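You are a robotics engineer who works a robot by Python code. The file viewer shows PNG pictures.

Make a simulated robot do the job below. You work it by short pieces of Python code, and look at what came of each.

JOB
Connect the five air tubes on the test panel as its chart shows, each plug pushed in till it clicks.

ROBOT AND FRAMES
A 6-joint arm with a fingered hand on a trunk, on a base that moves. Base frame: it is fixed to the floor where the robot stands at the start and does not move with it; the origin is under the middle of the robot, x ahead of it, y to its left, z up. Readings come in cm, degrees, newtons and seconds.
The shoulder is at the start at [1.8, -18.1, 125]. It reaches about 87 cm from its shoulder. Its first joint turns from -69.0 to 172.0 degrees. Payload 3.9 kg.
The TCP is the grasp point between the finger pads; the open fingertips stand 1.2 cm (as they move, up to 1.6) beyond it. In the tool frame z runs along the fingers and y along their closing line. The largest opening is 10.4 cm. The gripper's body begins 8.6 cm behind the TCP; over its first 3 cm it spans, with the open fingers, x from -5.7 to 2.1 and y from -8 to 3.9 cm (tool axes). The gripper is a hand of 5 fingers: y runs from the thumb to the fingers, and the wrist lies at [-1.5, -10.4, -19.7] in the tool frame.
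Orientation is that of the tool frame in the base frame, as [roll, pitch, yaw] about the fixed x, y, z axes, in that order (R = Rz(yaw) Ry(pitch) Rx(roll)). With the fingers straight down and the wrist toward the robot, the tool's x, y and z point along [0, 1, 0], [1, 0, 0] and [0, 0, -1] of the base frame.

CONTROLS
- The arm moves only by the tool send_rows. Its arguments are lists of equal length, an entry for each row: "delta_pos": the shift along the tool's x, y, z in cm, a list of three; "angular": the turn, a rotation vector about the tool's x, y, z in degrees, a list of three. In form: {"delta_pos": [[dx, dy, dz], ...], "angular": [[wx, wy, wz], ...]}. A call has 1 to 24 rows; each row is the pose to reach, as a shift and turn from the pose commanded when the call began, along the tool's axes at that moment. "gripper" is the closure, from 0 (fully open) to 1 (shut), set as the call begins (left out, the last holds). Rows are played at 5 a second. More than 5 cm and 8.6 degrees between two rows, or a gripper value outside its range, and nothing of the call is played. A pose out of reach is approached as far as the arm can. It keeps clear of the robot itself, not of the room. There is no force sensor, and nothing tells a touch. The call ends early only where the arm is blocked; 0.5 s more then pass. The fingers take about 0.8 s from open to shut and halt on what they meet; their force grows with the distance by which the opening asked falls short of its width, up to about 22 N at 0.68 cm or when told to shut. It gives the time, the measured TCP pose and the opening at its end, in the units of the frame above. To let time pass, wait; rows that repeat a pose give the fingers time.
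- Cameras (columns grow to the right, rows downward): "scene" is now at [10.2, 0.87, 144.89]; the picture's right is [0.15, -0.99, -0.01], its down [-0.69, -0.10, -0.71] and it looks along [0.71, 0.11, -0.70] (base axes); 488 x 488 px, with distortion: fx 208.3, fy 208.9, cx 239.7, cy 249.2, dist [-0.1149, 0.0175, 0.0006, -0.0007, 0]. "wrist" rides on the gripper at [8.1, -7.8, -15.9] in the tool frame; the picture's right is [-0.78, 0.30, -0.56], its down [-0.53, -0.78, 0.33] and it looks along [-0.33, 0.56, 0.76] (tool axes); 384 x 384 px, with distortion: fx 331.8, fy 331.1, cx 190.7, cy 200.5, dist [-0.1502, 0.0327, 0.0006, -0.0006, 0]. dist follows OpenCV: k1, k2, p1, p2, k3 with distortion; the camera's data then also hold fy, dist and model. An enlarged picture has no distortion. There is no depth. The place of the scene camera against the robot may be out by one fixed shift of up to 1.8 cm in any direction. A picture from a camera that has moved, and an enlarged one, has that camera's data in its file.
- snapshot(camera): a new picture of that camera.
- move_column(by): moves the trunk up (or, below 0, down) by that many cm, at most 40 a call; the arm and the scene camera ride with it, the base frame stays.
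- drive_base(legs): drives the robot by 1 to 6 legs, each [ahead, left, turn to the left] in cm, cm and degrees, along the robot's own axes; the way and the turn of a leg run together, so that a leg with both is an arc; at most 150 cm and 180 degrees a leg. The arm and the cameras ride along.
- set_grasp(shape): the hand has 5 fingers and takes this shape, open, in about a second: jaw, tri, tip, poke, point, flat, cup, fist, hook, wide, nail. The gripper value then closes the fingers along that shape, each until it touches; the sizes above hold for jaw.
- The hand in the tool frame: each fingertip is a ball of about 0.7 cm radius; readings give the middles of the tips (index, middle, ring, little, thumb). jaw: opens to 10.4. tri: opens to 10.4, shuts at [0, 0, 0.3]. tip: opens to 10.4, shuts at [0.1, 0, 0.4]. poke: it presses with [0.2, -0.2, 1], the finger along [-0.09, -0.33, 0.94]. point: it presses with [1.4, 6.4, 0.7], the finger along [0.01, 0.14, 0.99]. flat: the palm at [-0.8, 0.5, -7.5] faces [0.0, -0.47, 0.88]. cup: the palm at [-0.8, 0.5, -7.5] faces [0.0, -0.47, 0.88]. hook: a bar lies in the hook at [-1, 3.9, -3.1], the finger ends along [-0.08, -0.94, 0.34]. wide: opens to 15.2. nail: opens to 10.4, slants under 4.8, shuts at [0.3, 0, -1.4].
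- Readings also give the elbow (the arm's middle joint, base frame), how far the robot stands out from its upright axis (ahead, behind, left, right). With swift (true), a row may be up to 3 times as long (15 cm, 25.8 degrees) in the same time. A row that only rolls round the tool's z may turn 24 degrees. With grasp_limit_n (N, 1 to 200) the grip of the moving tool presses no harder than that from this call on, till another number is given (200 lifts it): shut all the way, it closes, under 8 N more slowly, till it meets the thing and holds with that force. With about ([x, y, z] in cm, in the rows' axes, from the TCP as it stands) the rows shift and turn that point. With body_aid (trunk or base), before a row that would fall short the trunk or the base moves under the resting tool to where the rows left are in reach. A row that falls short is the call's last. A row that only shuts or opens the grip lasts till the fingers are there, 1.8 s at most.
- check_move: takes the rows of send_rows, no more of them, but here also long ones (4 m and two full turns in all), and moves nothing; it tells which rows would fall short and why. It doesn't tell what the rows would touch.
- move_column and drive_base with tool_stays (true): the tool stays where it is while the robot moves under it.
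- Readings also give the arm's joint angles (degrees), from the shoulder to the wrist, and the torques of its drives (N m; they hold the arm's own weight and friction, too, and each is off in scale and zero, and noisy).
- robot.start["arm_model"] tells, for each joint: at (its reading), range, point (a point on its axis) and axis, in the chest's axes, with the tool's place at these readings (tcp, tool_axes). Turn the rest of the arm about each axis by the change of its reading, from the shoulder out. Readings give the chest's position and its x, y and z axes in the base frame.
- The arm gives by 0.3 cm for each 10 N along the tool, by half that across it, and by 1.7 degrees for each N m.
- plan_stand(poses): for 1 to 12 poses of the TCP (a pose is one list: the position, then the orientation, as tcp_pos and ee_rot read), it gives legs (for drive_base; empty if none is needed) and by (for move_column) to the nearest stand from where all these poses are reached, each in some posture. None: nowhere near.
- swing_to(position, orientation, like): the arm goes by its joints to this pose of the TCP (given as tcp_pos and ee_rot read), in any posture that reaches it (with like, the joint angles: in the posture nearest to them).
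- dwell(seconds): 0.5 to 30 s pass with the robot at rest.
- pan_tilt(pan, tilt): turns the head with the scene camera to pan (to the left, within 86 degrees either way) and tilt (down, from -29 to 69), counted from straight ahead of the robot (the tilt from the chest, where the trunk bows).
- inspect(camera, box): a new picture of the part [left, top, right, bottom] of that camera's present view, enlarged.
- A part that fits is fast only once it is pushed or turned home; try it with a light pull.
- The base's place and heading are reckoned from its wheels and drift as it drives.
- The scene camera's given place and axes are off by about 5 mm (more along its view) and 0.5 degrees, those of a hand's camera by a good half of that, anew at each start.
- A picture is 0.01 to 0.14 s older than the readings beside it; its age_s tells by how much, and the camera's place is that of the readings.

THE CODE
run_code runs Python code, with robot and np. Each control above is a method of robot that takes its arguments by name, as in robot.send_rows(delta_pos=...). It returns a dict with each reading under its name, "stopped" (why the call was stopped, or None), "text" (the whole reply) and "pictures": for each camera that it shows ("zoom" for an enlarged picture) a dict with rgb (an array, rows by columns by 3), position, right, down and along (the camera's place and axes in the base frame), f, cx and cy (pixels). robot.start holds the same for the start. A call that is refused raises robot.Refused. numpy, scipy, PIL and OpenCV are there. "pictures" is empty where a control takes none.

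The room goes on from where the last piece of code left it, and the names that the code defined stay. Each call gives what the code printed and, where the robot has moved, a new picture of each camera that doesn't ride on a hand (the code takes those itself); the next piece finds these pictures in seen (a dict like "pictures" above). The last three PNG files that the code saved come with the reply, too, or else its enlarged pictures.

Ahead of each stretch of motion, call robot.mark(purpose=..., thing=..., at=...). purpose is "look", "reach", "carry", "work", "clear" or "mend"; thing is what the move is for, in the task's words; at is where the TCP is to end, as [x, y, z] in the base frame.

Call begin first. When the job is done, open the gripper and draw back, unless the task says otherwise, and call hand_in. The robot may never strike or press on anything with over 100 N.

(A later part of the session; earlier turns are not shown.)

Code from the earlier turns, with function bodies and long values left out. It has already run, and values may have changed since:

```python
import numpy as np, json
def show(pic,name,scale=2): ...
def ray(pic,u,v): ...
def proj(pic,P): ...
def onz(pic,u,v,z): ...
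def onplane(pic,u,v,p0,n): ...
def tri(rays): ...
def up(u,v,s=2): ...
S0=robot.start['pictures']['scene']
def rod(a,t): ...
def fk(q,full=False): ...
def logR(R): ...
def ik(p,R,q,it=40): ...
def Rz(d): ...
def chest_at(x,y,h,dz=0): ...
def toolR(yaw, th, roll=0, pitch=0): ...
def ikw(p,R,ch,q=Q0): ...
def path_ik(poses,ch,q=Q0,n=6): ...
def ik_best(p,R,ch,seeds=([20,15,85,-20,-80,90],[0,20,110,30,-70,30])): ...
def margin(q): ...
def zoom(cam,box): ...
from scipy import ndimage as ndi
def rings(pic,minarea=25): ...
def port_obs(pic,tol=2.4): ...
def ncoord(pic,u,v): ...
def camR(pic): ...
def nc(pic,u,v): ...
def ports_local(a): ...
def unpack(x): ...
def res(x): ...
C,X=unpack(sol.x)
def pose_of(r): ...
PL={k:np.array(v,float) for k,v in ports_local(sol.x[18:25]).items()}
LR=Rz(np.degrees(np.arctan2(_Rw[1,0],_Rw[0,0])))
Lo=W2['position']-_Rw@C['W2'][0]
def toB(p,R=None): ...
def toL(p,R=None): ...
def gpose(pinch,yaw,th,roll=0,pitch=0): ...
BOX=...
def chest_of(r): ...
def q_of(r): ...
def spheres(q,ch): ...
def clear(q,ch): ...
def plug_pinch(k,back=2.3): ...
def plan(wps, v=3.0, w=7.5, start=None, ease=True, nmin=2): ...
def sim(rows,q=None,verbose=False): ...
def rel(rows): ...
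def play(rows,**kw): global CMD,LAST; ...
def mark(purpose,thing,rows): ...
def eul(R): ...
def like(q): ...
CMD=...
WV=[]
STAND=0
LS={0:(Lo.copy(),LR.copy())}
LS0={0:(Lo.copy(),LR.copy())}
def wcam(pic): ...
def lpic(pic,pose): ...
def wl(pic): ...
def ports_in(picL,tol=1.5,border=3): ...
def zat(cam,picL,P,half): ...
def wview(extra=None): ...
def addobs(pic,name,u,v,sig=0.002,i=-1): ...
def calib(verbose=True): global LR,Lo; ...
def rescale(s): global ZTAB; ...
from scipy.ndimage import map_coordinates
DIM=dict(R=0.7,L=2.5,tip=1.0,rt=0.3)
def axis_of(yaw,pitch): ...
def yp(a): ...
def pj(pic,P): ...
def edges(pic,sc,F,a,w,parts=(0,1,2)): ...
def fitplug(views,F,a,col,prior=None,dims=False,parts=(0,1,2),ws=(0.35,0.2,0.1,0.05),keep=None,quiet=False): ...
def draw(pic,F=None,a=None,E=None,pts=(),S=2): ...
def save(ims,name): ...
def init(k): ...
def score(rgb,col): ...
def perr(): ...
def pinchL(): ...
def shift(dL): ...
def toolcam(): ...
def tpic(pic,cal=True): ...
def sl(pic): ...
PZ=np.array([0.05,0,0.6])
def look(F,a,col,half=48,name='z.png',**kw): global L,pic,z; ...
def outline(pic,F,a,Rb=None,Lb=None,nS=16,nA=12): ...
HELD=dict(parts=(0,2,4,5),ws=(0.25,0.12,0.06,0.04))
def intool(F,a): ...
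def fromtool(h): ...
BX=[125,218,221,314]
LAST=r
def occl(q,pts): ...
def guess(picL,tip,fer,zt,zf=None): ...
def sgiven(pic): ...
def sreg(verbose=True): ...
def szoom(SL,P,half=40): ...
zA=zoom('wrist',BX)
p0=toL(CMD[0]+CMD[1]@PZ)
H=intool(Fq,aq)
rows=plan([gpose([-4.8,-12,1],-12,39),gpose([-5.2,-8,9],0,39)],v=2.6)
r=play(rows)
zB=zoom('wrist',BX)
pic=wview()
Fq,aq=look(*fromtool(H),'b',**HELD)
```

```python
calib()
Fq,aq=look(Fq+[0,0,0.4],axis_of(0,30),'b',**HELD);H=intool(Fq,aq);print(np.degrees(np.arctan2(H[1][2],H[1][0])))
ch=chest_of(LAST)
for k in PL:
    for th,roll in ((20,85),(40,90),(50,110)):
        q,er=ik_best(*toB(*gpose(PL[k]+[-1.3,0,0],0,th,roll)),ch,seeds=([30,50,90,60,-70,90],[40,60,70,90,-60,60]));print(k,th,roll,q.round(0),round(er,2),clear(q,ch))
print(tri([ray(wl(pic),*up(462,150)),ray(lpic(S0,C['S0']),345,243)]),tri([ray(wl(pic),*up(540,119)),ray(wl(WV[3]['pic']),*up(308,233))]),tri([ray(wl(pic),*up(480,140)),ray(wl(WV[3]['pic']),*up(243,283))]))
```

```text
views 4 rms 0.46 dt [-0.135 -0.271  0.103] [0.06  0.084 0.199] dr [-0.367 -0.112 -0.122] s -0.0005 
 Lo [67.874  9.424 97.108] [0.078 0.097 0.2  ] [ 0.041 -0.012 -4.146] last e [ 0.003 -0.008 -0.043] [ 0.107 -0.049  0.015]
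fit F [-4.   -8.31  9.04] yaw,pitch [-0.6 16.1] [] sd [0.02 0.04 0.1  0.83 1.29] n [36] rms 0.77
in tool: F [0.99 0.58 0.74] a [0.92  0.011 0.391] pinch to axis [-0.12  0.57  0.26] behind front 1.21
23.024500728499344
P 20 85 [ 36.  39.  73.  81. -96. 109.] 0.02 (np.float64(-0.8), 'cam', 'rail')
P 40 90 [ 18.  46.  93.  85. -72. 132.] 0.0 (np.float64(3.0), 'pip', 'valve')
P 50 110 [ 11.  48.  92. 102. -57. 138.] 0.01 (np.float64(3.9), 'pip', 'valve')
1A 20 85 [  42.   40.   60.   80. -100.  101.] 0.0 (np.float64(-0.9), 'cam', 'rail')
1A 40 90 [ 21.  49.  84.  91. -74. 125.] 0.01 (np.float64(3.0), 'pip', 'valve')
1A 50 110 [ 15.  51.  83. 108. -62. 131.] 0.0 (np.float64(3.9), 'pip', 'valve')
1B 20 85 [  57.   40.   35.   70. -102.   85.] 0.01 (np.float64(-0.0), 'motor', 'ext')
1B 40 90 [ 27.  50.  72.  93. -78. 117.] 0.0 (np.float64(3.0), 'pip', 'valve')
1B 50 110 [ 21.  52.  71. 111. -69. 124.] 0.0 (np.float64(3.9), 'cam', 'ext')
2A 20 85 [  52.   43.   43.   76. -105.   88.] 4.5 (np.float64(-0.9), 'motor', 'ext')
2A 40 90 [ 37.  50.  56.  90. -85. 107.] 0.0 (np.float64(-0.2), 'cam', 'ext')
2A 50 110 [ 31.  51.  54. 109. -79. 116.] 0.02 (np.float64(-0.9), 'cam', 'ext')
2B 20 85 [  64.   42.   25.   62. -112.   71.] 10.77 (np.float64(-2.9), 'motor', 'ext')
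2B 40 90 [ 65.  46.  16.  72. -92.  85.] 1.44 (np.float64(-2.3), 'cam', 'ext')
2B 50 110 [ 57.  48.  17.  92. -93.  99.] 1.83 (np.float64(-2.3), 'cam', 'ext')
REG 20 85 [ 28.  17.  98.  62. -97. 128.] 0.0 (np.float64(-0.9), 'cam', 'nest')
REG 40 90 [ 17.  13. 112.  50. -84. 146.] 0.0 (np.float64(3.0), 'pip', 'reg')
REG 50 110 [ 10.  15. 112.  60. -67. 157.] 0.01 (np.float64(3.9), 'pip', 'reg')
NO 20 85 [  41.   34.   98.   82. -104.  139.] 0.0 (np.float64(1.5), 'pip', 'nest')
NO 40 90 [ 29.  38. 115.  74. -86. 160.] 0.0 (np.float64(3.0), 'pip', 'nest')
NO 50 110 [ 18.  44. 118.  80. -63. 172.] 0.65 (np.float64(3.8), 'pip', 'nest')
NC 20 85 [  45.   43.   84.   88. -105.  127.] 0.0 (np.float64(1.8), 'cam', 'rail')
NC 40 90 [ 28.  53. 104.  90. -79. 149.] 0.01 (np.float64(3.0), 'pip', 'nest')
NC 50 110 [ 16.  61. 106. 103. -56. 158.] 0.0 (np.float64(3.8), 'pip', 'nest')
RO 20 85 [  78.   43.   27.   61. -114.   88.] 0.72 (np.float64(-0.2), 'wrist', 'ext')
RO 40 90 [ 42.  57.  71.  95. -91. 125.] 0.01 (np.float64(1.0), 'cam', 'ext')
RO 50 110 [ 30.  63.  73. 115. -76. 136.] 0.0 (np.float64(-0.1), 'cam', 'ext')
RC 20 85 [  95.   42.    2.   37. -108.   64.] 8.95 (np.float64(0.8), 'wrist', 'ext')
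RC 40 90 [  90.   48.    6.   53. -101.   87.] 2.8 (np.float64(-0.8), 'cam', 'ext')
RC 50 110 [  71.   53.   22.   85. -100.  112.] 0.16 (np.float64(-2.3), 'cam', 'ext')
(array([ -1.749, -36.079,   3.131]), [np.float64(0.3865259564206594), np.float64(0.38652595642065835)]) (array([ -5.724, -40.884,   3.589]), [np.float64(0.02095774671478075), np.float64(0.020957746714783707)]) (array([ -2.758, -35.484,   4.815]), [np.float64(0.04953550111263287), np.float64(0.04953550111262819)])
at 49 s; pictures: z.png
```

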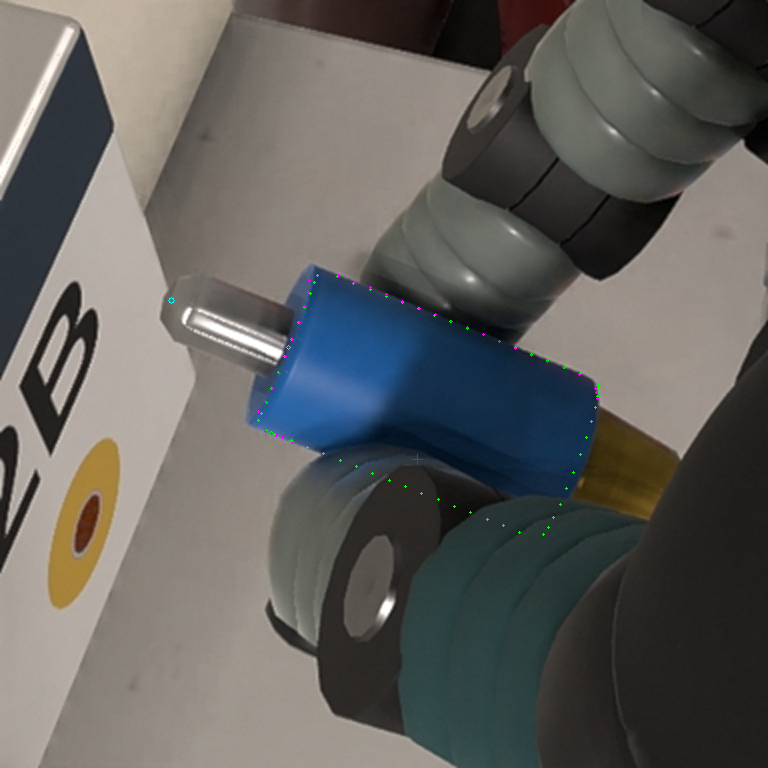

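```python
BOX['ext']=(np.array([-9,-45,-45.]),np.array([6,-27,-3.]));BOX['exthead']=(np.array([-6,-52,-4.]),np.array([2,-30,7.]))
def edges(pic,sc,F,a,w,parts=(0,1,2)):
    O=outline(pic,F,a);cen=pj(pic,F-a*DIM['L']/2)[0];out=[]
    for i in parts:
        u=pj(pic,O[i]);t=np.gradient(u,axis=0);nn=np.c_[t[:,1],-t[:,0]];nn/=np.linalg.norm(nn,axis=1)[:,None]+1e-9
        nn*=np.sign(((u-cen)*nn).sum(1))[:,None]
        ss=np.arange(-w-2,w+2.01,0.25)
        for j in range(len(u)):
            pts=u[j]+np.outer(ss,nn[j])
            if pts.min()<0 or pts.max()>sc.shape[0]-1: continue
            pr=map_coordinates(sc,[pts[:,1],pts[:,0]],order=1);g=pr[:-8]-pr[8:];g=ndi.gaussian_filter1d(g,2)
            pk=[k for k in range(1,len(g)-1) if g[k]>=g[k-1] and g[k]>g[k+1] and g[k]>max(0.08,0.25*g.max())]
            if not pk: continue
            k=max(pk,key=lambda k:g[k]) if sc.min()<-1.5 and sc.max()<=0 else max(pk,key=lambda k:(pr[k]>0.15)*(1+k/1000)*(pr[min(k+12,len(pr)-1)]<0.25)+g[k]/1e4)
            dk=0.5*(g[k-1]-g[k+1])/(g[k-1]-2*g[k]+g[k+1]-1e-9)
            out.append((i,j,u[j]+nn[j]*(ss[k+4]+0.25*dk),nn[j]))
    return out
Fq,aq=look(Fq+[-0.1,0,0.4],axis_of(0,30),'b',name='z0.png',**HELD);H=intool(Fq,aq);print(np.degrees(np.arctan2(H[1][2],H[1][0])))
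rows=plan([gpose([-6.5,2,12],0,39,50),gpose([-7,11,14],0,42,105)],v=2.6);sim(rows)
mark('carry','blue air tube',rows)
r=play(rows);print(r['fingertips'])
zB=zoom('wrist',BX)
pic=wview()
SL=sreg();s=szoom(SL,[-8,8,3],65);show(s,'s.png');save([draw(pic),draw(zB)],'w.png')
```

```text
fit F [-4.09 -8.1   9.54] yaw,pitch [ 3.1 25.4] [] sd [0.02 0.02 0.05 0.81 1.47] n [34] rms 0.52
in tool: F [1.25 0.37 0.29] a [ 0.97  -0.049  0.236] pinch to axis [ 0.02  0.43 -0.01] behind front 1.26
13.685864072773294
rows 16 clear (np.float64(6.9), 'pip', 'rail') margin 14 err 0.00 maxdq 10 q [  2.  84. 109. 134. -44. 134.]
t 52.9 pinch [-6.96 10.79 13.93] err [ 0.04 -0.21 -0.07] [-0.2 -0.1 -0.1] gap 0.27 q [  1.  85. 110. 133. -42. 135.] stopped None
[[0.13, 0.71, 0.37], [-0.74, -0.35, -5.8], [-2.48, -0.45, -6.55], [-3.7, -0.6, -7.01], [-0.01, -0.45, 0.16]]
ports seen ['P', 'REG', 'NO', 'NC']
scene reg ['NC', 'NO', 'P', 'RC', 'REG', 'RO'] [0.13 0.06 0.04] [-0.    0.08  0.15] rms 0.50
at 54 s; pictures: scene, z0.png, s.png, w.png
```

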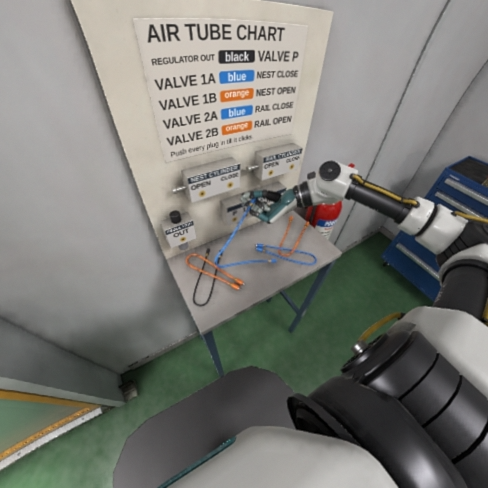

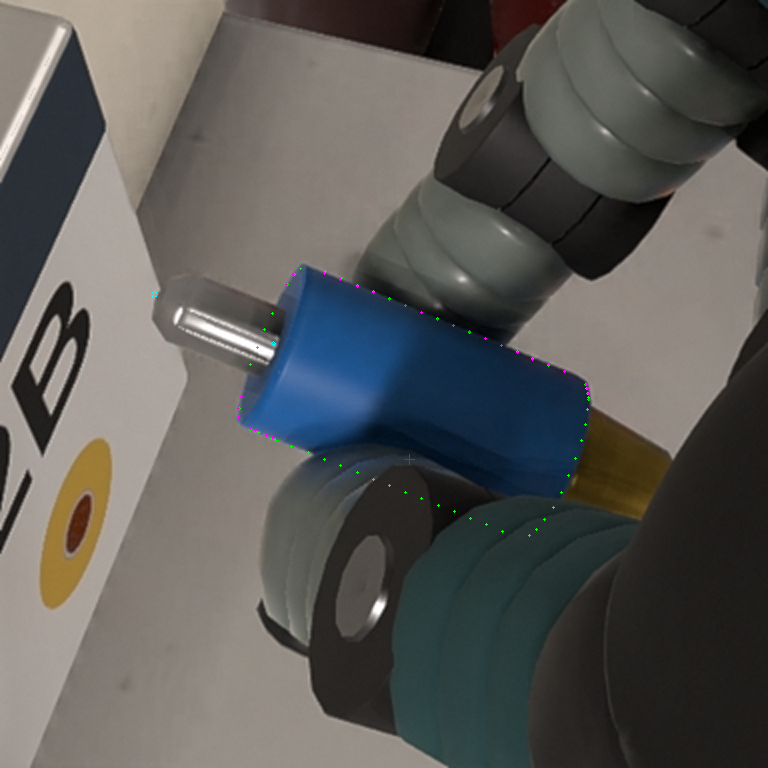

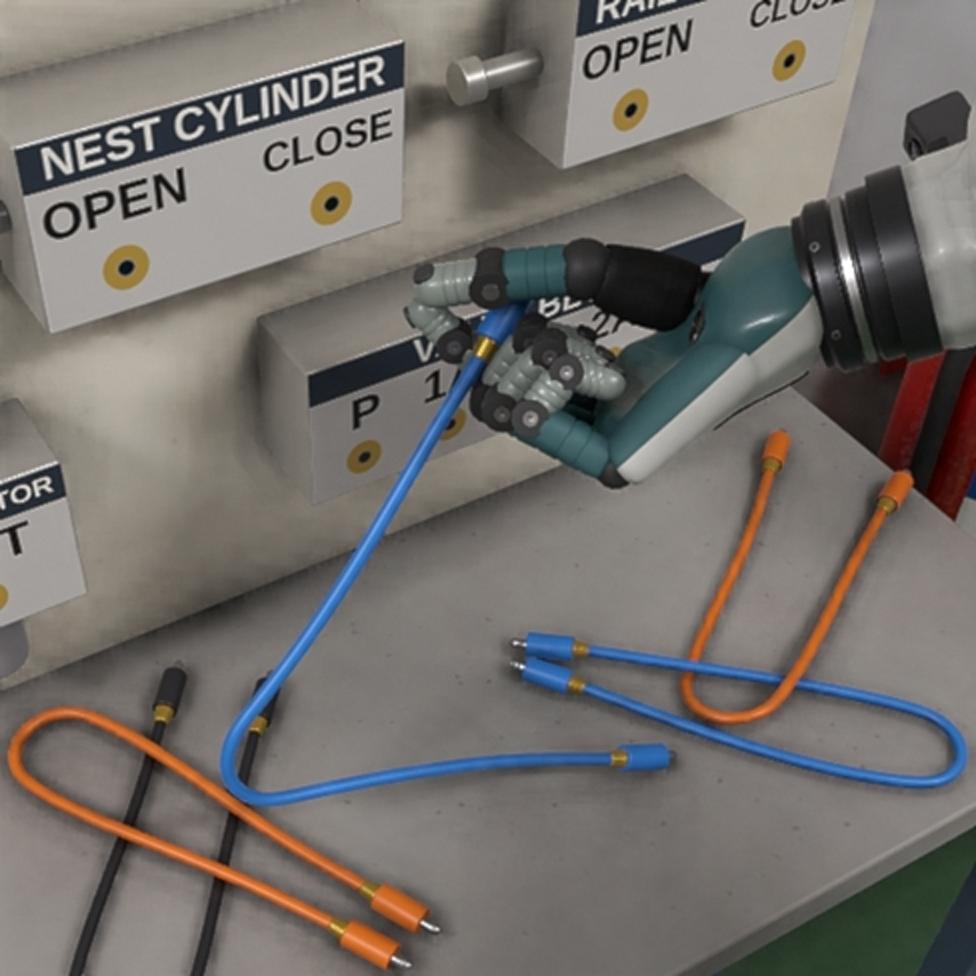

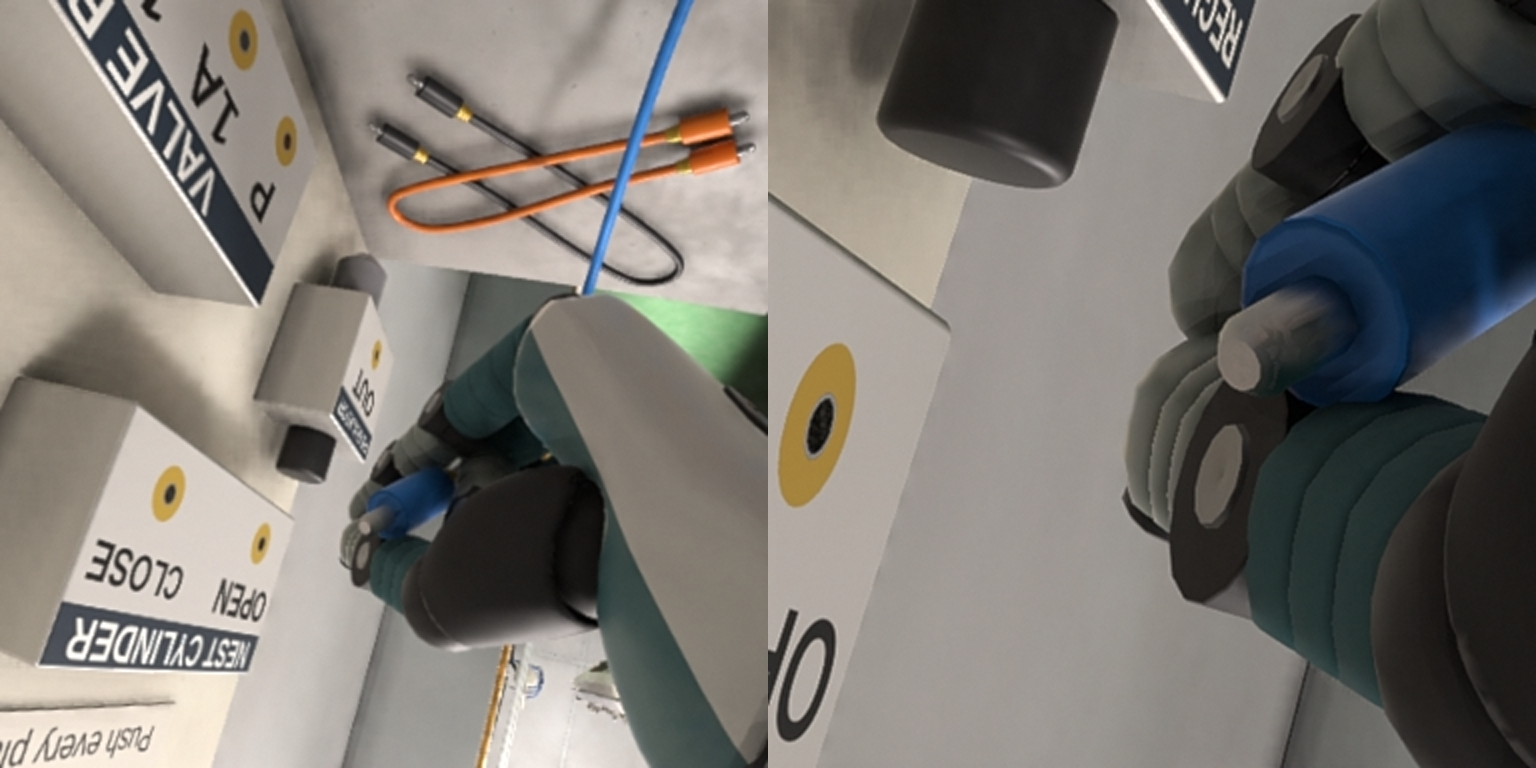

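```python
calib()
L=wl(pic);zBl=wl(zB)
print('plug',tri([ray(s,*up(503,322)),ray(L,*up(415,495))]))
o,d=ray(s,*up(237,785))
for zz_ in (-11,-8,-5,-2,1): P_=o+d*(zz_-o[2])/d[2];print(P_.round(1),np.linalg.norm(P_-np.array([-8,9,13])).round(1),np.linalg.norm(P_-onz(s,*up(640,758),-10.7)).round(1))
for nm,u,v in [('b2r tip',676,757),('b2r fer',619,759),('b1f tip',511,643),('b1f fer',580,650),('b1n tip',510,664),('b1n fer',577,686),('b1 apex',962,750),('oB apex',725,718),('oB1',779,436),('oB2',903,476)]: print(nm,onz(s,*up(u,v),-10.7).round(1))
# tube points seen by both cameras
def tubepts(pl,pts,other,poly):
    out=[]
    for u in pts:
        best=None
        for t in np.linspace(0,len(poly)-1.001,200):
            i=int(t);w=np.array(poly[i])*(1-t+i)+np.array(poly[i+1])*(t-i)
            p,e=tri([ray(pl,*up(*u)),ray(other,*up(*w))])
            if best is None or e[0]<best[0]: best=(e[0],p)
        out.append(best[1].round(1));print(best)
tubepts(L,[(592,280),(630,160),(683,0)],s,[(480,358),(400,492),(320,625),(245,722),(230,770)])
print(LAST['joint torques'])
```

```text
views 5 rms 0.47 dt [-0.119 -0.376 -0.228] [0.05  0.039 0.05 ] dr [-0.349 -0.078 -0.132] s -0.0002 
 Lo [67.815  9.534 97.42 ] [0.061 0.041 0.066] [ 0.016 -0.03  -4.162] last e [ 0.03  -0.019 -0.004] [-0.003 -0.027  0.016]
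plug (array([-8.671,  8.266, 12.717]), [np.float64(0.05524047355889441), np.float64(0.05524047355889405)])
[ -6.7  20.6 -11. ] 26.7 19.7
[-8.8 21.4 -8. ] 24.4 19.8
[-10.9  22.2  -5. ] 22.5 20.6
[-13.1  23.   -2. ] 21.2 22.0
[-15.2  23.9   1. ] 20.4 24.0
b2r tip [-16.2   1.4 -10.7]
b2r fer [-14.8   3.9 -10.7]
b1f tip [ -5.8   4.2 -10.7]
b1f fer [ -8.    1.4 -10.7]
b1n tip [ -7.    5.1 -10.7]
b1n fer [ -9.9   2.9 -10.7]
b1 apex [-22.9 -11.1 -10.7]
oB apex [-15.4  -2.3 -10.7]
oB1 [  0.1 -18.8 -10.7]
oB2 [ -6.3 -22.7 -10.7]
(np.float64(0.579015725456986), array([-11.872,  22.442,  -3.398]))
(np.float64(2.919181435740409), array([-11.028,  20.321,  -8.037]))
(np.float64(5.55337677509818), array([-8.969,  3.346,  5.951]))
[7.87, 13.78, -1.38, 0.91, 0.02, 0.44, -0.19]
at 54 s; pictures: none, as the robot has not moved
```

```python
rows=plan([gpose([-13,9,12],10,40,65),gpose([-17,7,7],15,35,25)],v=2.2,w=7);sim(rows)
mark('mend','blue air tube',rows)
r=play(rows);print(r['fingertips'])
zB=zoom('wrist',BX)
pic=wview()
SL=sreg();s=szoom(SL,[-16,8,-5],65);show(s,'s.png');save([draw(pic),draw(zB)],'w.png')
```

```text
rows 13 clear (np.float64(9.4), 'pip', 'nest') margin 1 err 7.40 maxdq 45 q [  2.  67. 143.  55. -95. 136.]
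t 54.9 pinch [-8.55 10.38 13.36] err [8.36 3.23 5.9 ] [ 70.1   2.2 -16.3] gap 0.27 q [-10. 107. 108. 158. -36. 112.] stopped None
[[0.14, 0.55, 0.3], [-0.86, -0.19, -5.75], [-2.37, -0.34, -6.49], [-3.7, -0.6, -7.01], [0.04, -0.5, 0.16]]
ports seen ['P', '1A', 'REG', 'NO', 'NC']
scene reg ['1A', 'NC', 'NO', 'P', 'RC', 'REG', 'RO'] [0.06 0.3  0.29] [0.06 0.15 0.22] rms 1.04
at 55 s; pictures: scene, s.png, w.png
```

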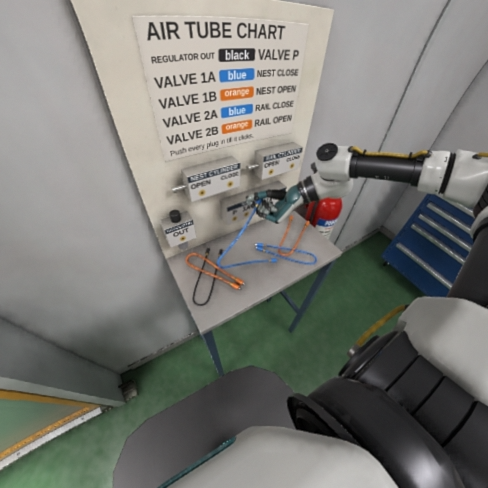

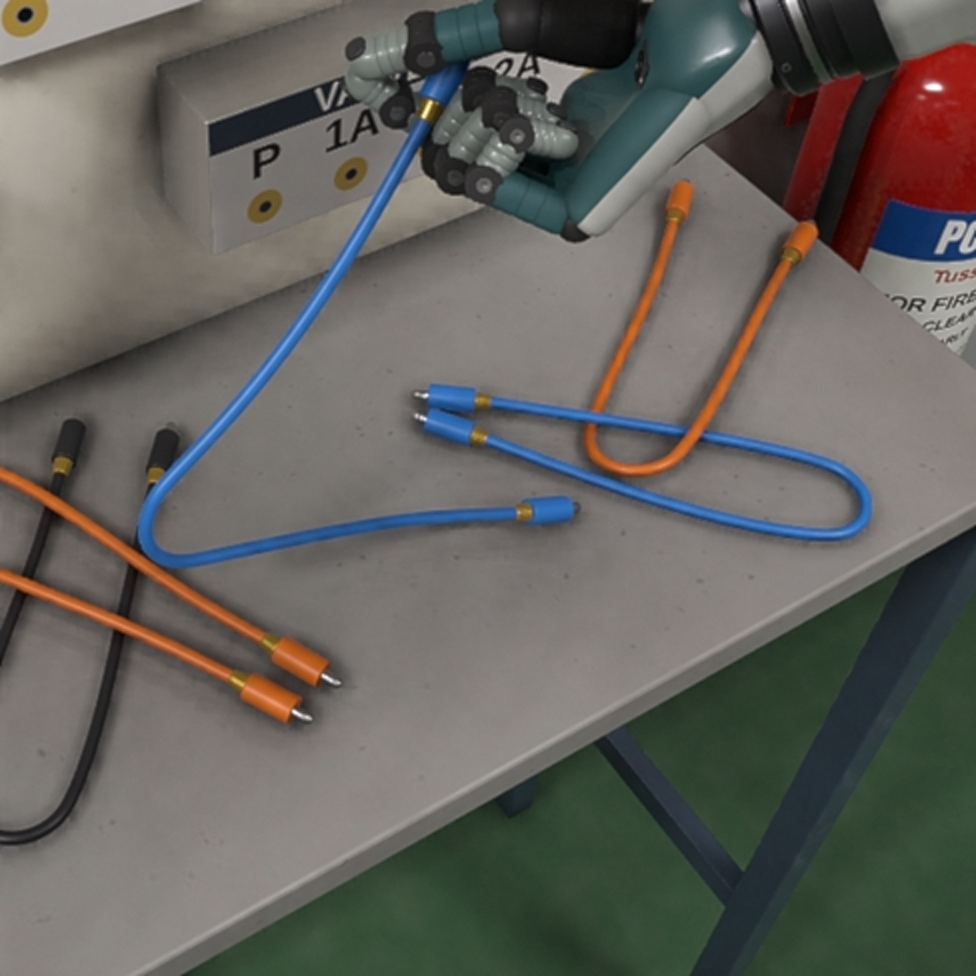

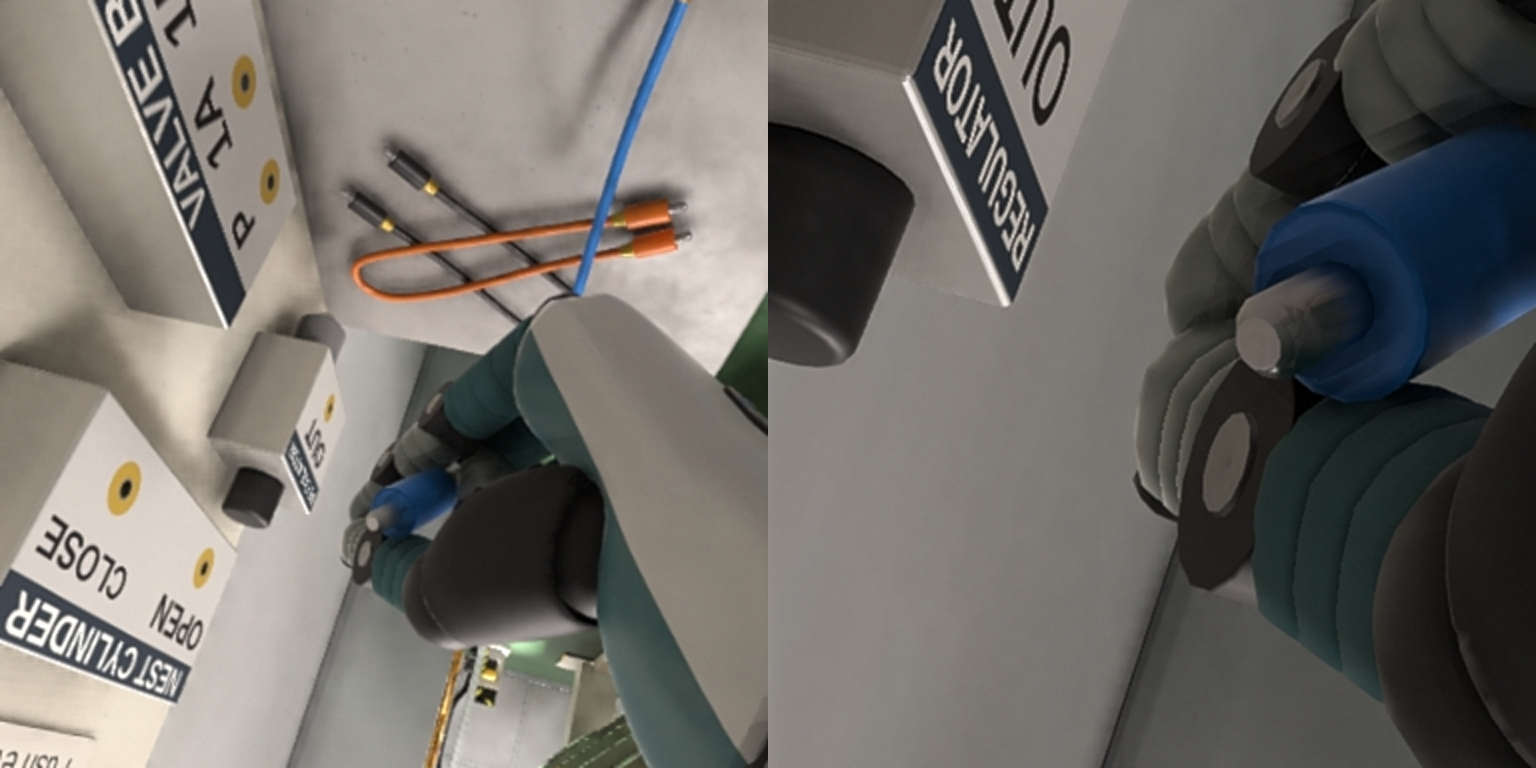

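```python
print(LAST['text'][:600])
CMD=list(pose_of(LAST))
_play=play
def sim(rows,q=None,verbose=False):
    ch=chest_of(LAST);q=q_of(LAST) if q is None else q;worst=(99,);mm=99;me=0;dq=0;q2max=-99
    for p,R in rows:
        q2,er=ikw(p,R,ch,q);dq=max(dq,np.abs(q2-q).max());q=q2;cl=clear(q,ch);worst=min(worst,cl);mm=min(mm,margin(q));me=max(me,er);q2max=max(q2max,q[1])
        if verbose: print(toL(p).round(1),q.round(0),round(er,2),cl)
    sim.ok=me<0.1 and mm>2 and dq<22 and worst[0]>sim.need
    print('rows',len(rows),'clear',(float(worst[0]),)+worst[1:],'margin %.0f err %.2f maxdq %.0f q2max %.0f'%(mm,me,dq,q2max),'q',q.round(0),'OK' if sim.ok else 'NOT OK');return q
sim.need=0.5
def play(rows,check=True,**kw):
    global CMD
    if check and len(rows)>3:
        sim(rows)
        if not sim.ok: raise RuntimeError('plan not ok')
    r=_play(rows,**kw);p,R=pose_of(r)
    if np.linalg.norm(p-CMD[0])>1.5 or np.linalg.norm(logR(R@CMD[1].T))>0.06: CMD=[p,R];print(r['text'][:300]);raise RuntimeError('fell short')
    return r
ch=chest_of(LAST)
def swingsim(G,seed,n=9):
    qa=q_of(LAST);qb,er=ik_best(*toB(*G),chest_of(LAST),seeds=(seed,));print(qb.round(0),round(er,2))
    for s_ in np.linspace(0,1,n):
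        q=qa+(qb-qa)*s_;p,R=fk(q);ch=chest_of(LAST);print('  ',toL(ch[1]@(p+R@PZ)+ch[0]).round(1),clear(q,ch))
    return qb
G=gpose([-15,9,5],10,35,10);qb=swingsim(G,[5,25,120,0,-95,110])
G=gpose([-12,10,8],5,35,40);qb=swingsim(G,[5,25,120,0,-95,110])
```

```text
clock: 54.9
tcp_pos: [59.59, 20.1, 110.74]
ee_rot: [-86.1, 3.0, -42.6]
finger_gap: 0.27
shape: tip
fingertips: [[0.14, 0.55, 0.3], [-0.86, -0.19, -5.75], [-2.37, -0.34, -6.49], [-3.7, -0.6, -7.01], [0.04, -0.5, 0.16]]
joint angles: [-10.5, 106.6, 0.0, 107.9, 158.2, -36.2, 111.5]
joint torques: [9.23, 12.51, -1.26, -1.67, 0.05, 0.17, -0.17]
elbow: [16.55, 5.9, 133.2]
out of reach, approached as far as the arm can: row 3 (row 3: the arm can't take that pose from this posture; short by 1.3 cm and 7.0 degrees)
joints allow a turn about the tool's z of: [0.0, 0.0]
trunk travel left (down, up): [-35
[  11.   21.  138.   -4. -114.   94.] 0.0
   [-8.6 10.9 13.7] (np.float64(10.2), 'pip', 'nest')
   [-12.5  12.9   9.3] (np.float64(9.9), 'cam', 'rail')
   [-15.1  14.1   5. ] (np.float64(9.6), 'cam', 'rail')
   [-16.   14.5   1.4] (np.float64(10.0), 'cam', 'rail')
   [-15.3  14.3  -0.8] (np.float64(10.5), 'cam', 'nest')
   [-13.7  13.4  -1.2] (np.float64(11.1), 'cam', 'nest')
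   [-12.4  12.    0.1] (np.float64(10.8), 'pip', 'valve')
   [-12.6  10.4   2.6] (np.float64(12.0), 'pip', 'valve')
   [-15.   9.   5.] (np.float64(15.7), 'pip', 'valve')
[ 10.  64. 134.  58. -93. 146.] 0.0
   [-8.6 10.9 13.7] (np.float64(10.2), 'pip', 'nest')
   [-11.3  12.6  11.5] (np.float64(10.2), 'cam', 'rail')
   [-13.5  13.8   9.4] (np.float64(9.9), 'cam', 'rail')
   [-15.   14.3   7.5] (np.float64(9.7), 'cam', 'rail')
   [-15.7  14.2   5.9] (np.float64(9.6), 'cam', 'rail')
   [-15.5  13.6   5. ] (np.float64(9.8), 'cam', 'rail')
   [-14.6  12.7   5. ] (np.float64(10.7), 'cam', 'rail')
   [-13.3  11.5   6. ] (np.float64(12.4), 'cam', 'rail')
   [-12.  10.   8.] (np.float64(13.1), 'pip', 'valve')
at 55 s; pictures: none, as the robot has not moved
```

```python
def swing(G,qb,purpose,thing):
    global LAST,CMD
    pB,RB=toB(*G);robot.mark(purpose=purpose,thing=thing,at=pB.round(1).tolist())
    r=robot.swing_to(position=pB.round(2).tolist(),orientation=eul(RB),like=like(qb));LAST=r;CMD=[pB,RB]
    print('t',r['clock'],'pinch',pinchL()[0].round(2),'err',perr().round(2),'q',q_of(r).round(0),r['stopped'],'gap',r['finger_gap'])
    if np.linalg.norm(perr())>1.5: CMD=list(pose_of(r));raise RuntimeError(r['text'])
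    return r
G=gpose([-15,10,5],0,35,30);qb=swingsim(G,[5,45,130,30,-95,130])
r=swing(G,qb,'mend','blue air tube')
zB=zoom('wrist',BX)
pic=wview()
SL=sreg();s=szoom(SL,[-16,8,-5],65);show(s,'s.png');save([draw(pic),draw(zB)],'w.png')
```

```text
[   8.   43.  140.   32. -112.  137.] 0.0
   [-8.6 10.9 13.7] (np.float64(10.2), 'pip', 'nest')
   [-12.5  13.3  10. ] (np.float64(10.2), 'cam', 'rail')
   [-15.7  14.8   6.5] (np.float64(10.0), 'cam', 'rail')
   [-17.7  15.5   3.4] (np.float64(10.0), 'cam', 'rail')
   [-18.2  15.4   1.1] (np.float64(10.5), 'cam', 'rail')
   [-17.5  14.6   0.1] (np.float64(10.9), 'cam', 'nest')
   [-16.2  13.5   0.5] (np.float64(11.4), 'cam', 'nest')
   [-15.1  11.9   2.3] (np.float64(13.3), 'cam', 'nest')
   [-15.  10.   5.] (np.float64(16.3), 'pip', 'valve')
Traceback (most recent call last):
  File "code50", line 10, in <module>
    r=swing(G,qb,'mend','blue air tube')
  File "code50", line 5, in swing
    r=robot.swing_to(position=pB.round(2).tolist(),orientation=eul(RB),like=like(qb));LAST=r;CMD=[pB,RB]
Refused: it found no way there; nothing moved
at 55 s; pictures: scene
```

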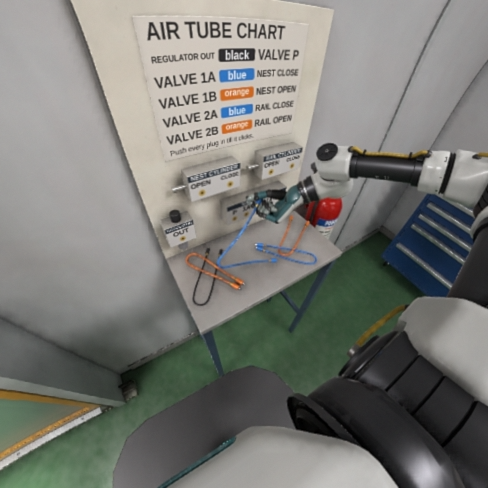

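```python
G=gpose([-12,11,6],3,35,42);qb=swingsim(G,[5,60,130,50,-90,140])
r=swing(G,qb,'mend','blue air tube')
zB=zoom('wrist',BX)
pic=wview()
SL=sreg();s=szoom(SL,[-16,8,-5],65);show(s,'s.png');save([draw(pic),draw(zB)],'w.png')
```

```text
[  9.  57. 134.  53. -96. 146.] 0.01
   [-8.6 10.9 13.7] (np.float64(10.2), 'pip', 'nest')
   [-11.5  12.7  11.1] (np.float64(10.2), 'cam', 'rail')
   [-13.8  14.    8.6] (np.float64(10.0), 'cam', 'rail')
   [-15.4  14.6   6.3] (np.float64(9.8), 'cam', 'rail')
   [-16.   14.7   4.5] (np.float64(9.6), 'cam', 'rail')
   [-15.7  14.3   3.4] (np.float64(9.8), 'cam', 'rail')
   [-14.6  13.5   3.2] (np.float64(10.5), 'cam', 'rail')
   [-13.3  12.4   4.1] (np.float64(12.0), 'cam', 'nest')
   [-12.  11.   6.] (np.float64(13.0), 'pip', 'valve')
Traceback (most recent call last):
  File "code51", line 3, in <module>
    r=swing(G,qb,'mend','blue air tube')
  File "code50", line 5, in swing
    r=robot.swing_to(position=pB.round(2).tolist(),orientation=eul(RB),like=like(qb));LAST=r;CMD=[pB,RB]
Refused: it found no way there; nothing moved
at 55 s; pictures: scene
```

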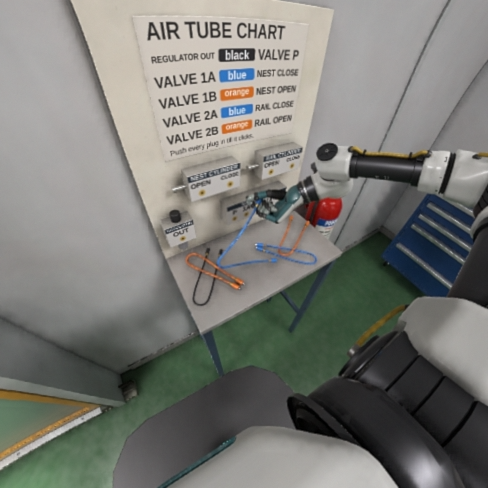

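```python
def detJ(q):
    p,R,pts,axs=fk(q,True);return np.linalg.det(np.cross(axs[:3],pts[4]-pts[:3]).T)
for q4 in (90,108,125): print(q4,[(q2,int(detJ([0,q2,q4,0,-60,0])/1000)) for q2 in (70,80,85,90,95,100)])
done=False
for G in [gpose([-9,10,9],0,38,55),gpose([-7,11,12],0,40,70),gpose([-7,11,14],0,42,85)]:
    qb=swingsim(G,[15,55,115,60,-80,140],n=5)
    try:
        r=swing(G,qb,'mend','blue air tube');done=True;break
    except robot.Refused as e: print('refused',e)
if done:
    zB=zoom('wrist',BX);pic=wview()
    SL=sreg();s=szoom(SL,[-16,8,-5],65);show(s,'s.png');save([draw(pic),draw(zB)],'w.png')
```

```text
90 [(70, -6), (80, 0), (85, 2), (90, 6), (95, 9), (100, 12)]
108 [(70, -3), (80, 1), (85, 3), (90, 6), (95, 8), (100, 10)]
125 [(70, 0), (80, 2), (85, 4), (90, 5), (95, 7), (100, 8)]
[ 11.  67. 128.  68. -81. 154.] 0.0
   [-8.6 10.9 13.7] (np.float64(10.2), 'pip', 'nest')
   [-11.8  12.7  10.5] (np.float64(10.0), 'cam', 'rail')
   [-13.   13.1   7.9] (np.float64(9.4), 'cam', 'rail')
   [-11.7  12.1   6.9] (np.float64(9.7), 'cam', 'rail')
   [-9. 10.  9.] (np.float64(10.8), 'pip', 'valve')
refused it found no way there; nothing moved
[ 14.  69. 122.  82. -72. 156.] 0.0
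   [-8.6 10.9 13.7] (np.float64(10.2), 'pip', 'nest')
   [-10.5  12.   12.2] (np.float64(10.0), 'cam', 'rail')
   [-10.9  12.5  10.8] (np.float64(9.4), 'cam', 'rail')
   [-9.5 12.1 10.5] (np.float64(9.4), 'cam', 'rail')
   [-7. 11. 12.] (np.float64(8.8), 'pip', 'nest')
t 58.5 pinch [-7.06 10.85 12.  ] err [-0.06 -0.15 -0.  ] q [ 14.  68. 123.  80. -73. 157.] None gap 0.27
ports seen ['P', '1A', '1B', 'REG', 'NO', 'NC']
scene reg ['NC', 'NO', 'P', 'RC', 'REG', 'RO'] [0.03 0.19 0.26] [0.08 0.08 0.15] rms 0.78
at 58 s; pictures: scene, s.png, w.png
```

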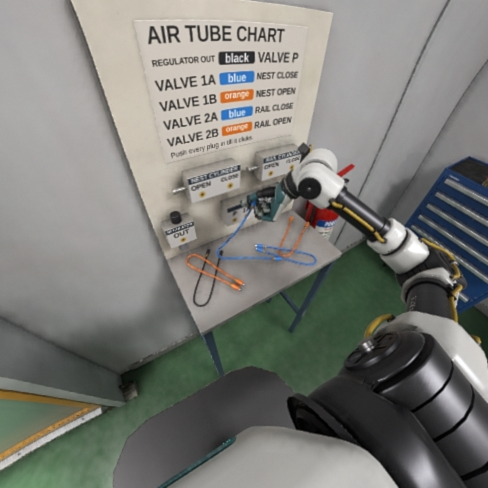

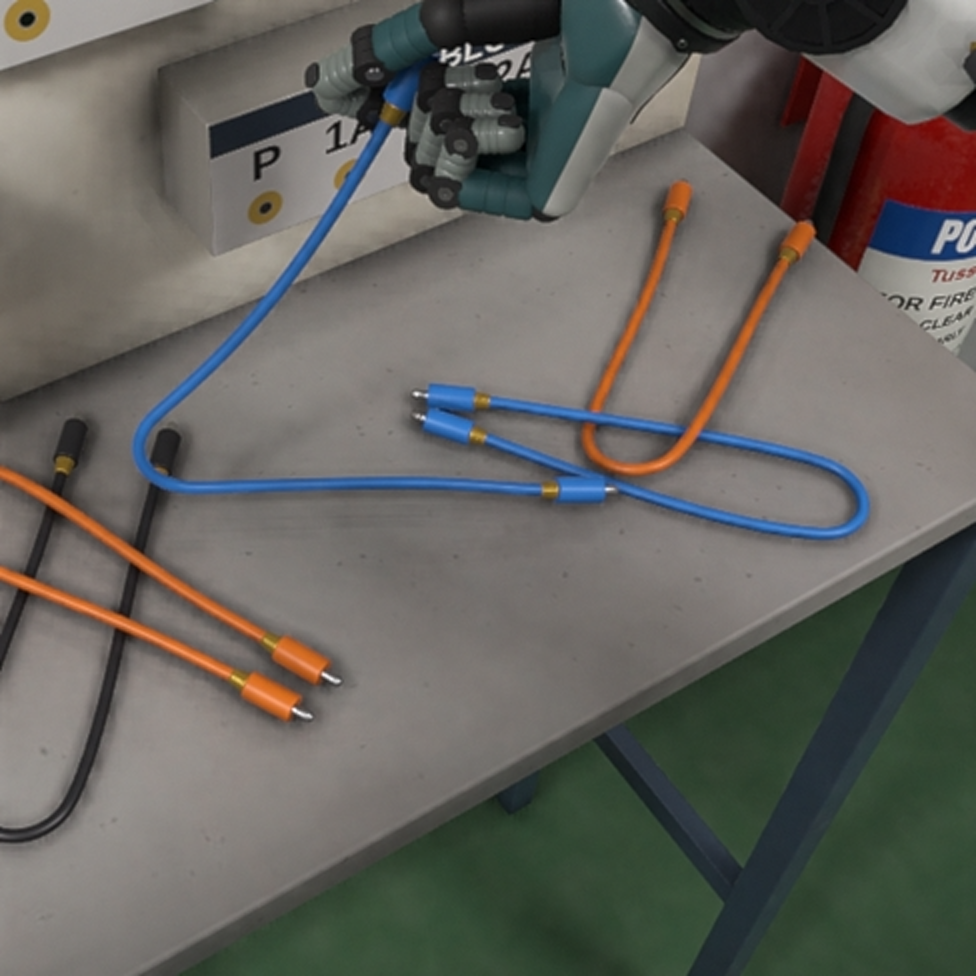

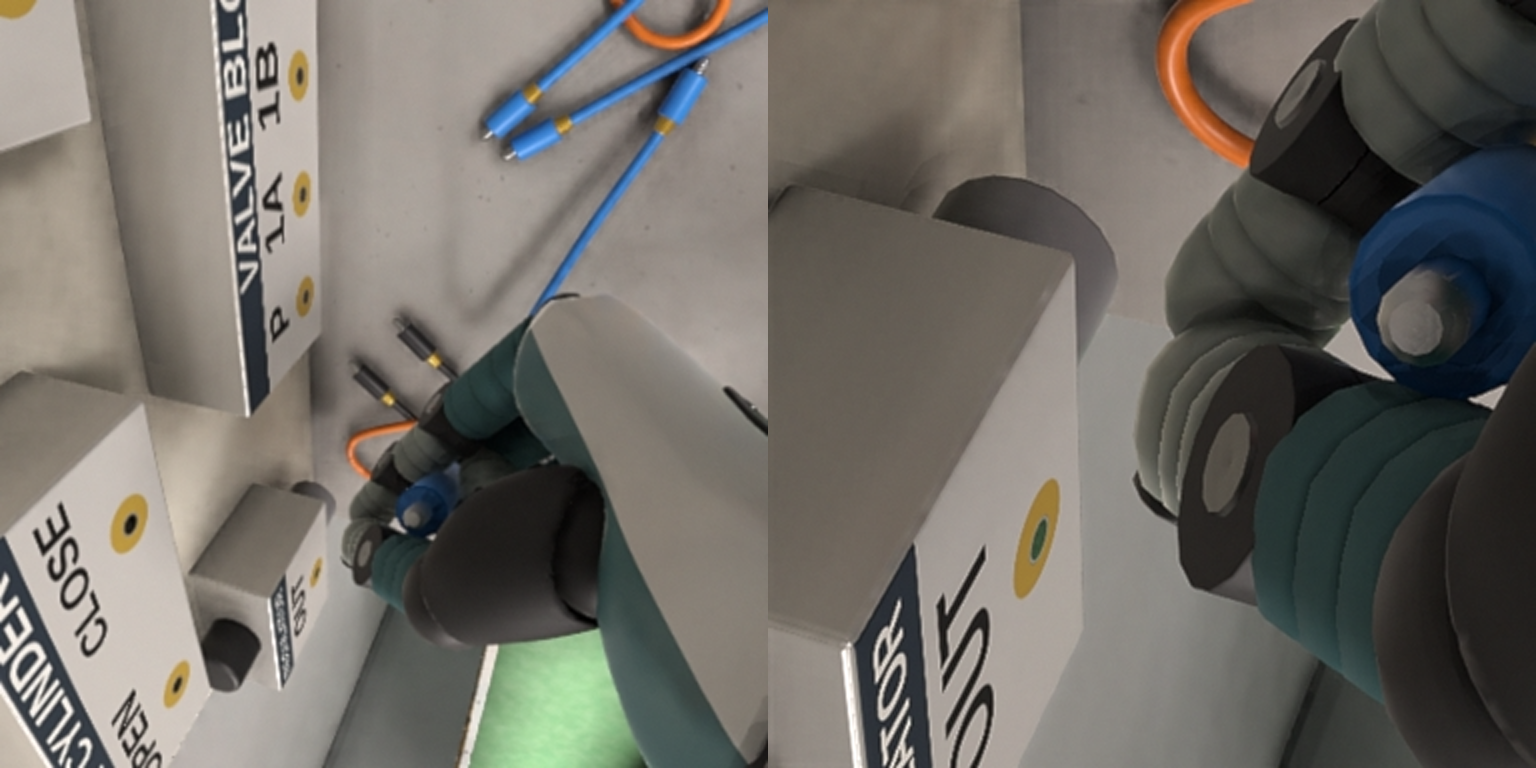

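```python
calib()
def newstand():
    global STAND
    STAND+=1;LS0[STAND]=(Lo.copy(),LR.copy());LS[STAND]=LS0[STAND]
def drive(legs,purpose,thing,**kw):
    global LAST,CMD
    p,R=pose_of(LAST);h=LAST['robot x, y, heading'][2]
    at=p if kw.get('tool_stays') else p+Rz(h)@np.array([sum(l[0] for l in legs),sum(l[1] for l in legs),0])
    robot.mark(purpose=purpose,thing=thing,at=at.round(1).tolist())
    r=robot.drive_base(legs=legs,**kw);LAST=r;CMD=list(pose_of(r));newstand();print('t',r['clock'],r['robot x, y, heading'],r['stopped'],'gap',r['finger_gap']);return r
_g=sgiven(SL.copy()) if False else None
r=drive([[-10,0,0]],'mend','blue air tube')
pic=wview();calib()
SL=sreg();s=szoom(SL,[-16,8,-5],65);show(s,'s.png');save([draw(pic),draw(zoom('wrist',BX))],'w.png');print(pinchL()[0])
```

```text
views 7 rms 0.48 dt [-0.134 -0.375 -0.218] [0.047 0.033 0.041] dr [-0.361 -0.064 -0.118] s -0.0003 
 Lo [67.82   9.519 97.398] [0.059 0.036 0.061] [-0.002 -0.027 -4.188] last e [-0.028 -0.01   0.092] [ 0.077 -0.061  0.011]
t 60.3 [3.48, 57.33, -4.5] None gap 0.0
ports seen ['P', '1A', '1B', 'REG']
views 8 rms 0.45 dt [-0.134 -0.374 -0.218] [0.047 0.032 0.041] dr [-0.359 -0.064 -0.119] s -0.0003 
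 Lo [67.72   9.516 97.438] [0.109 0.086 0.106] [-0.004 -0.054 -4.302] last e [ 0.  0. -0.] [-0.012  0.001  0.   ]
scene reg ['1A', '1B', 'NC', 'NO', 'P', 'RC', 'REG', 'RO'] [0.04 0.21 0.22] [0.1  0.11 0.22] rms 0.77
[-17.262  11.066  11.965]
at 61 s; pictures: scene, s.png, w.png
```

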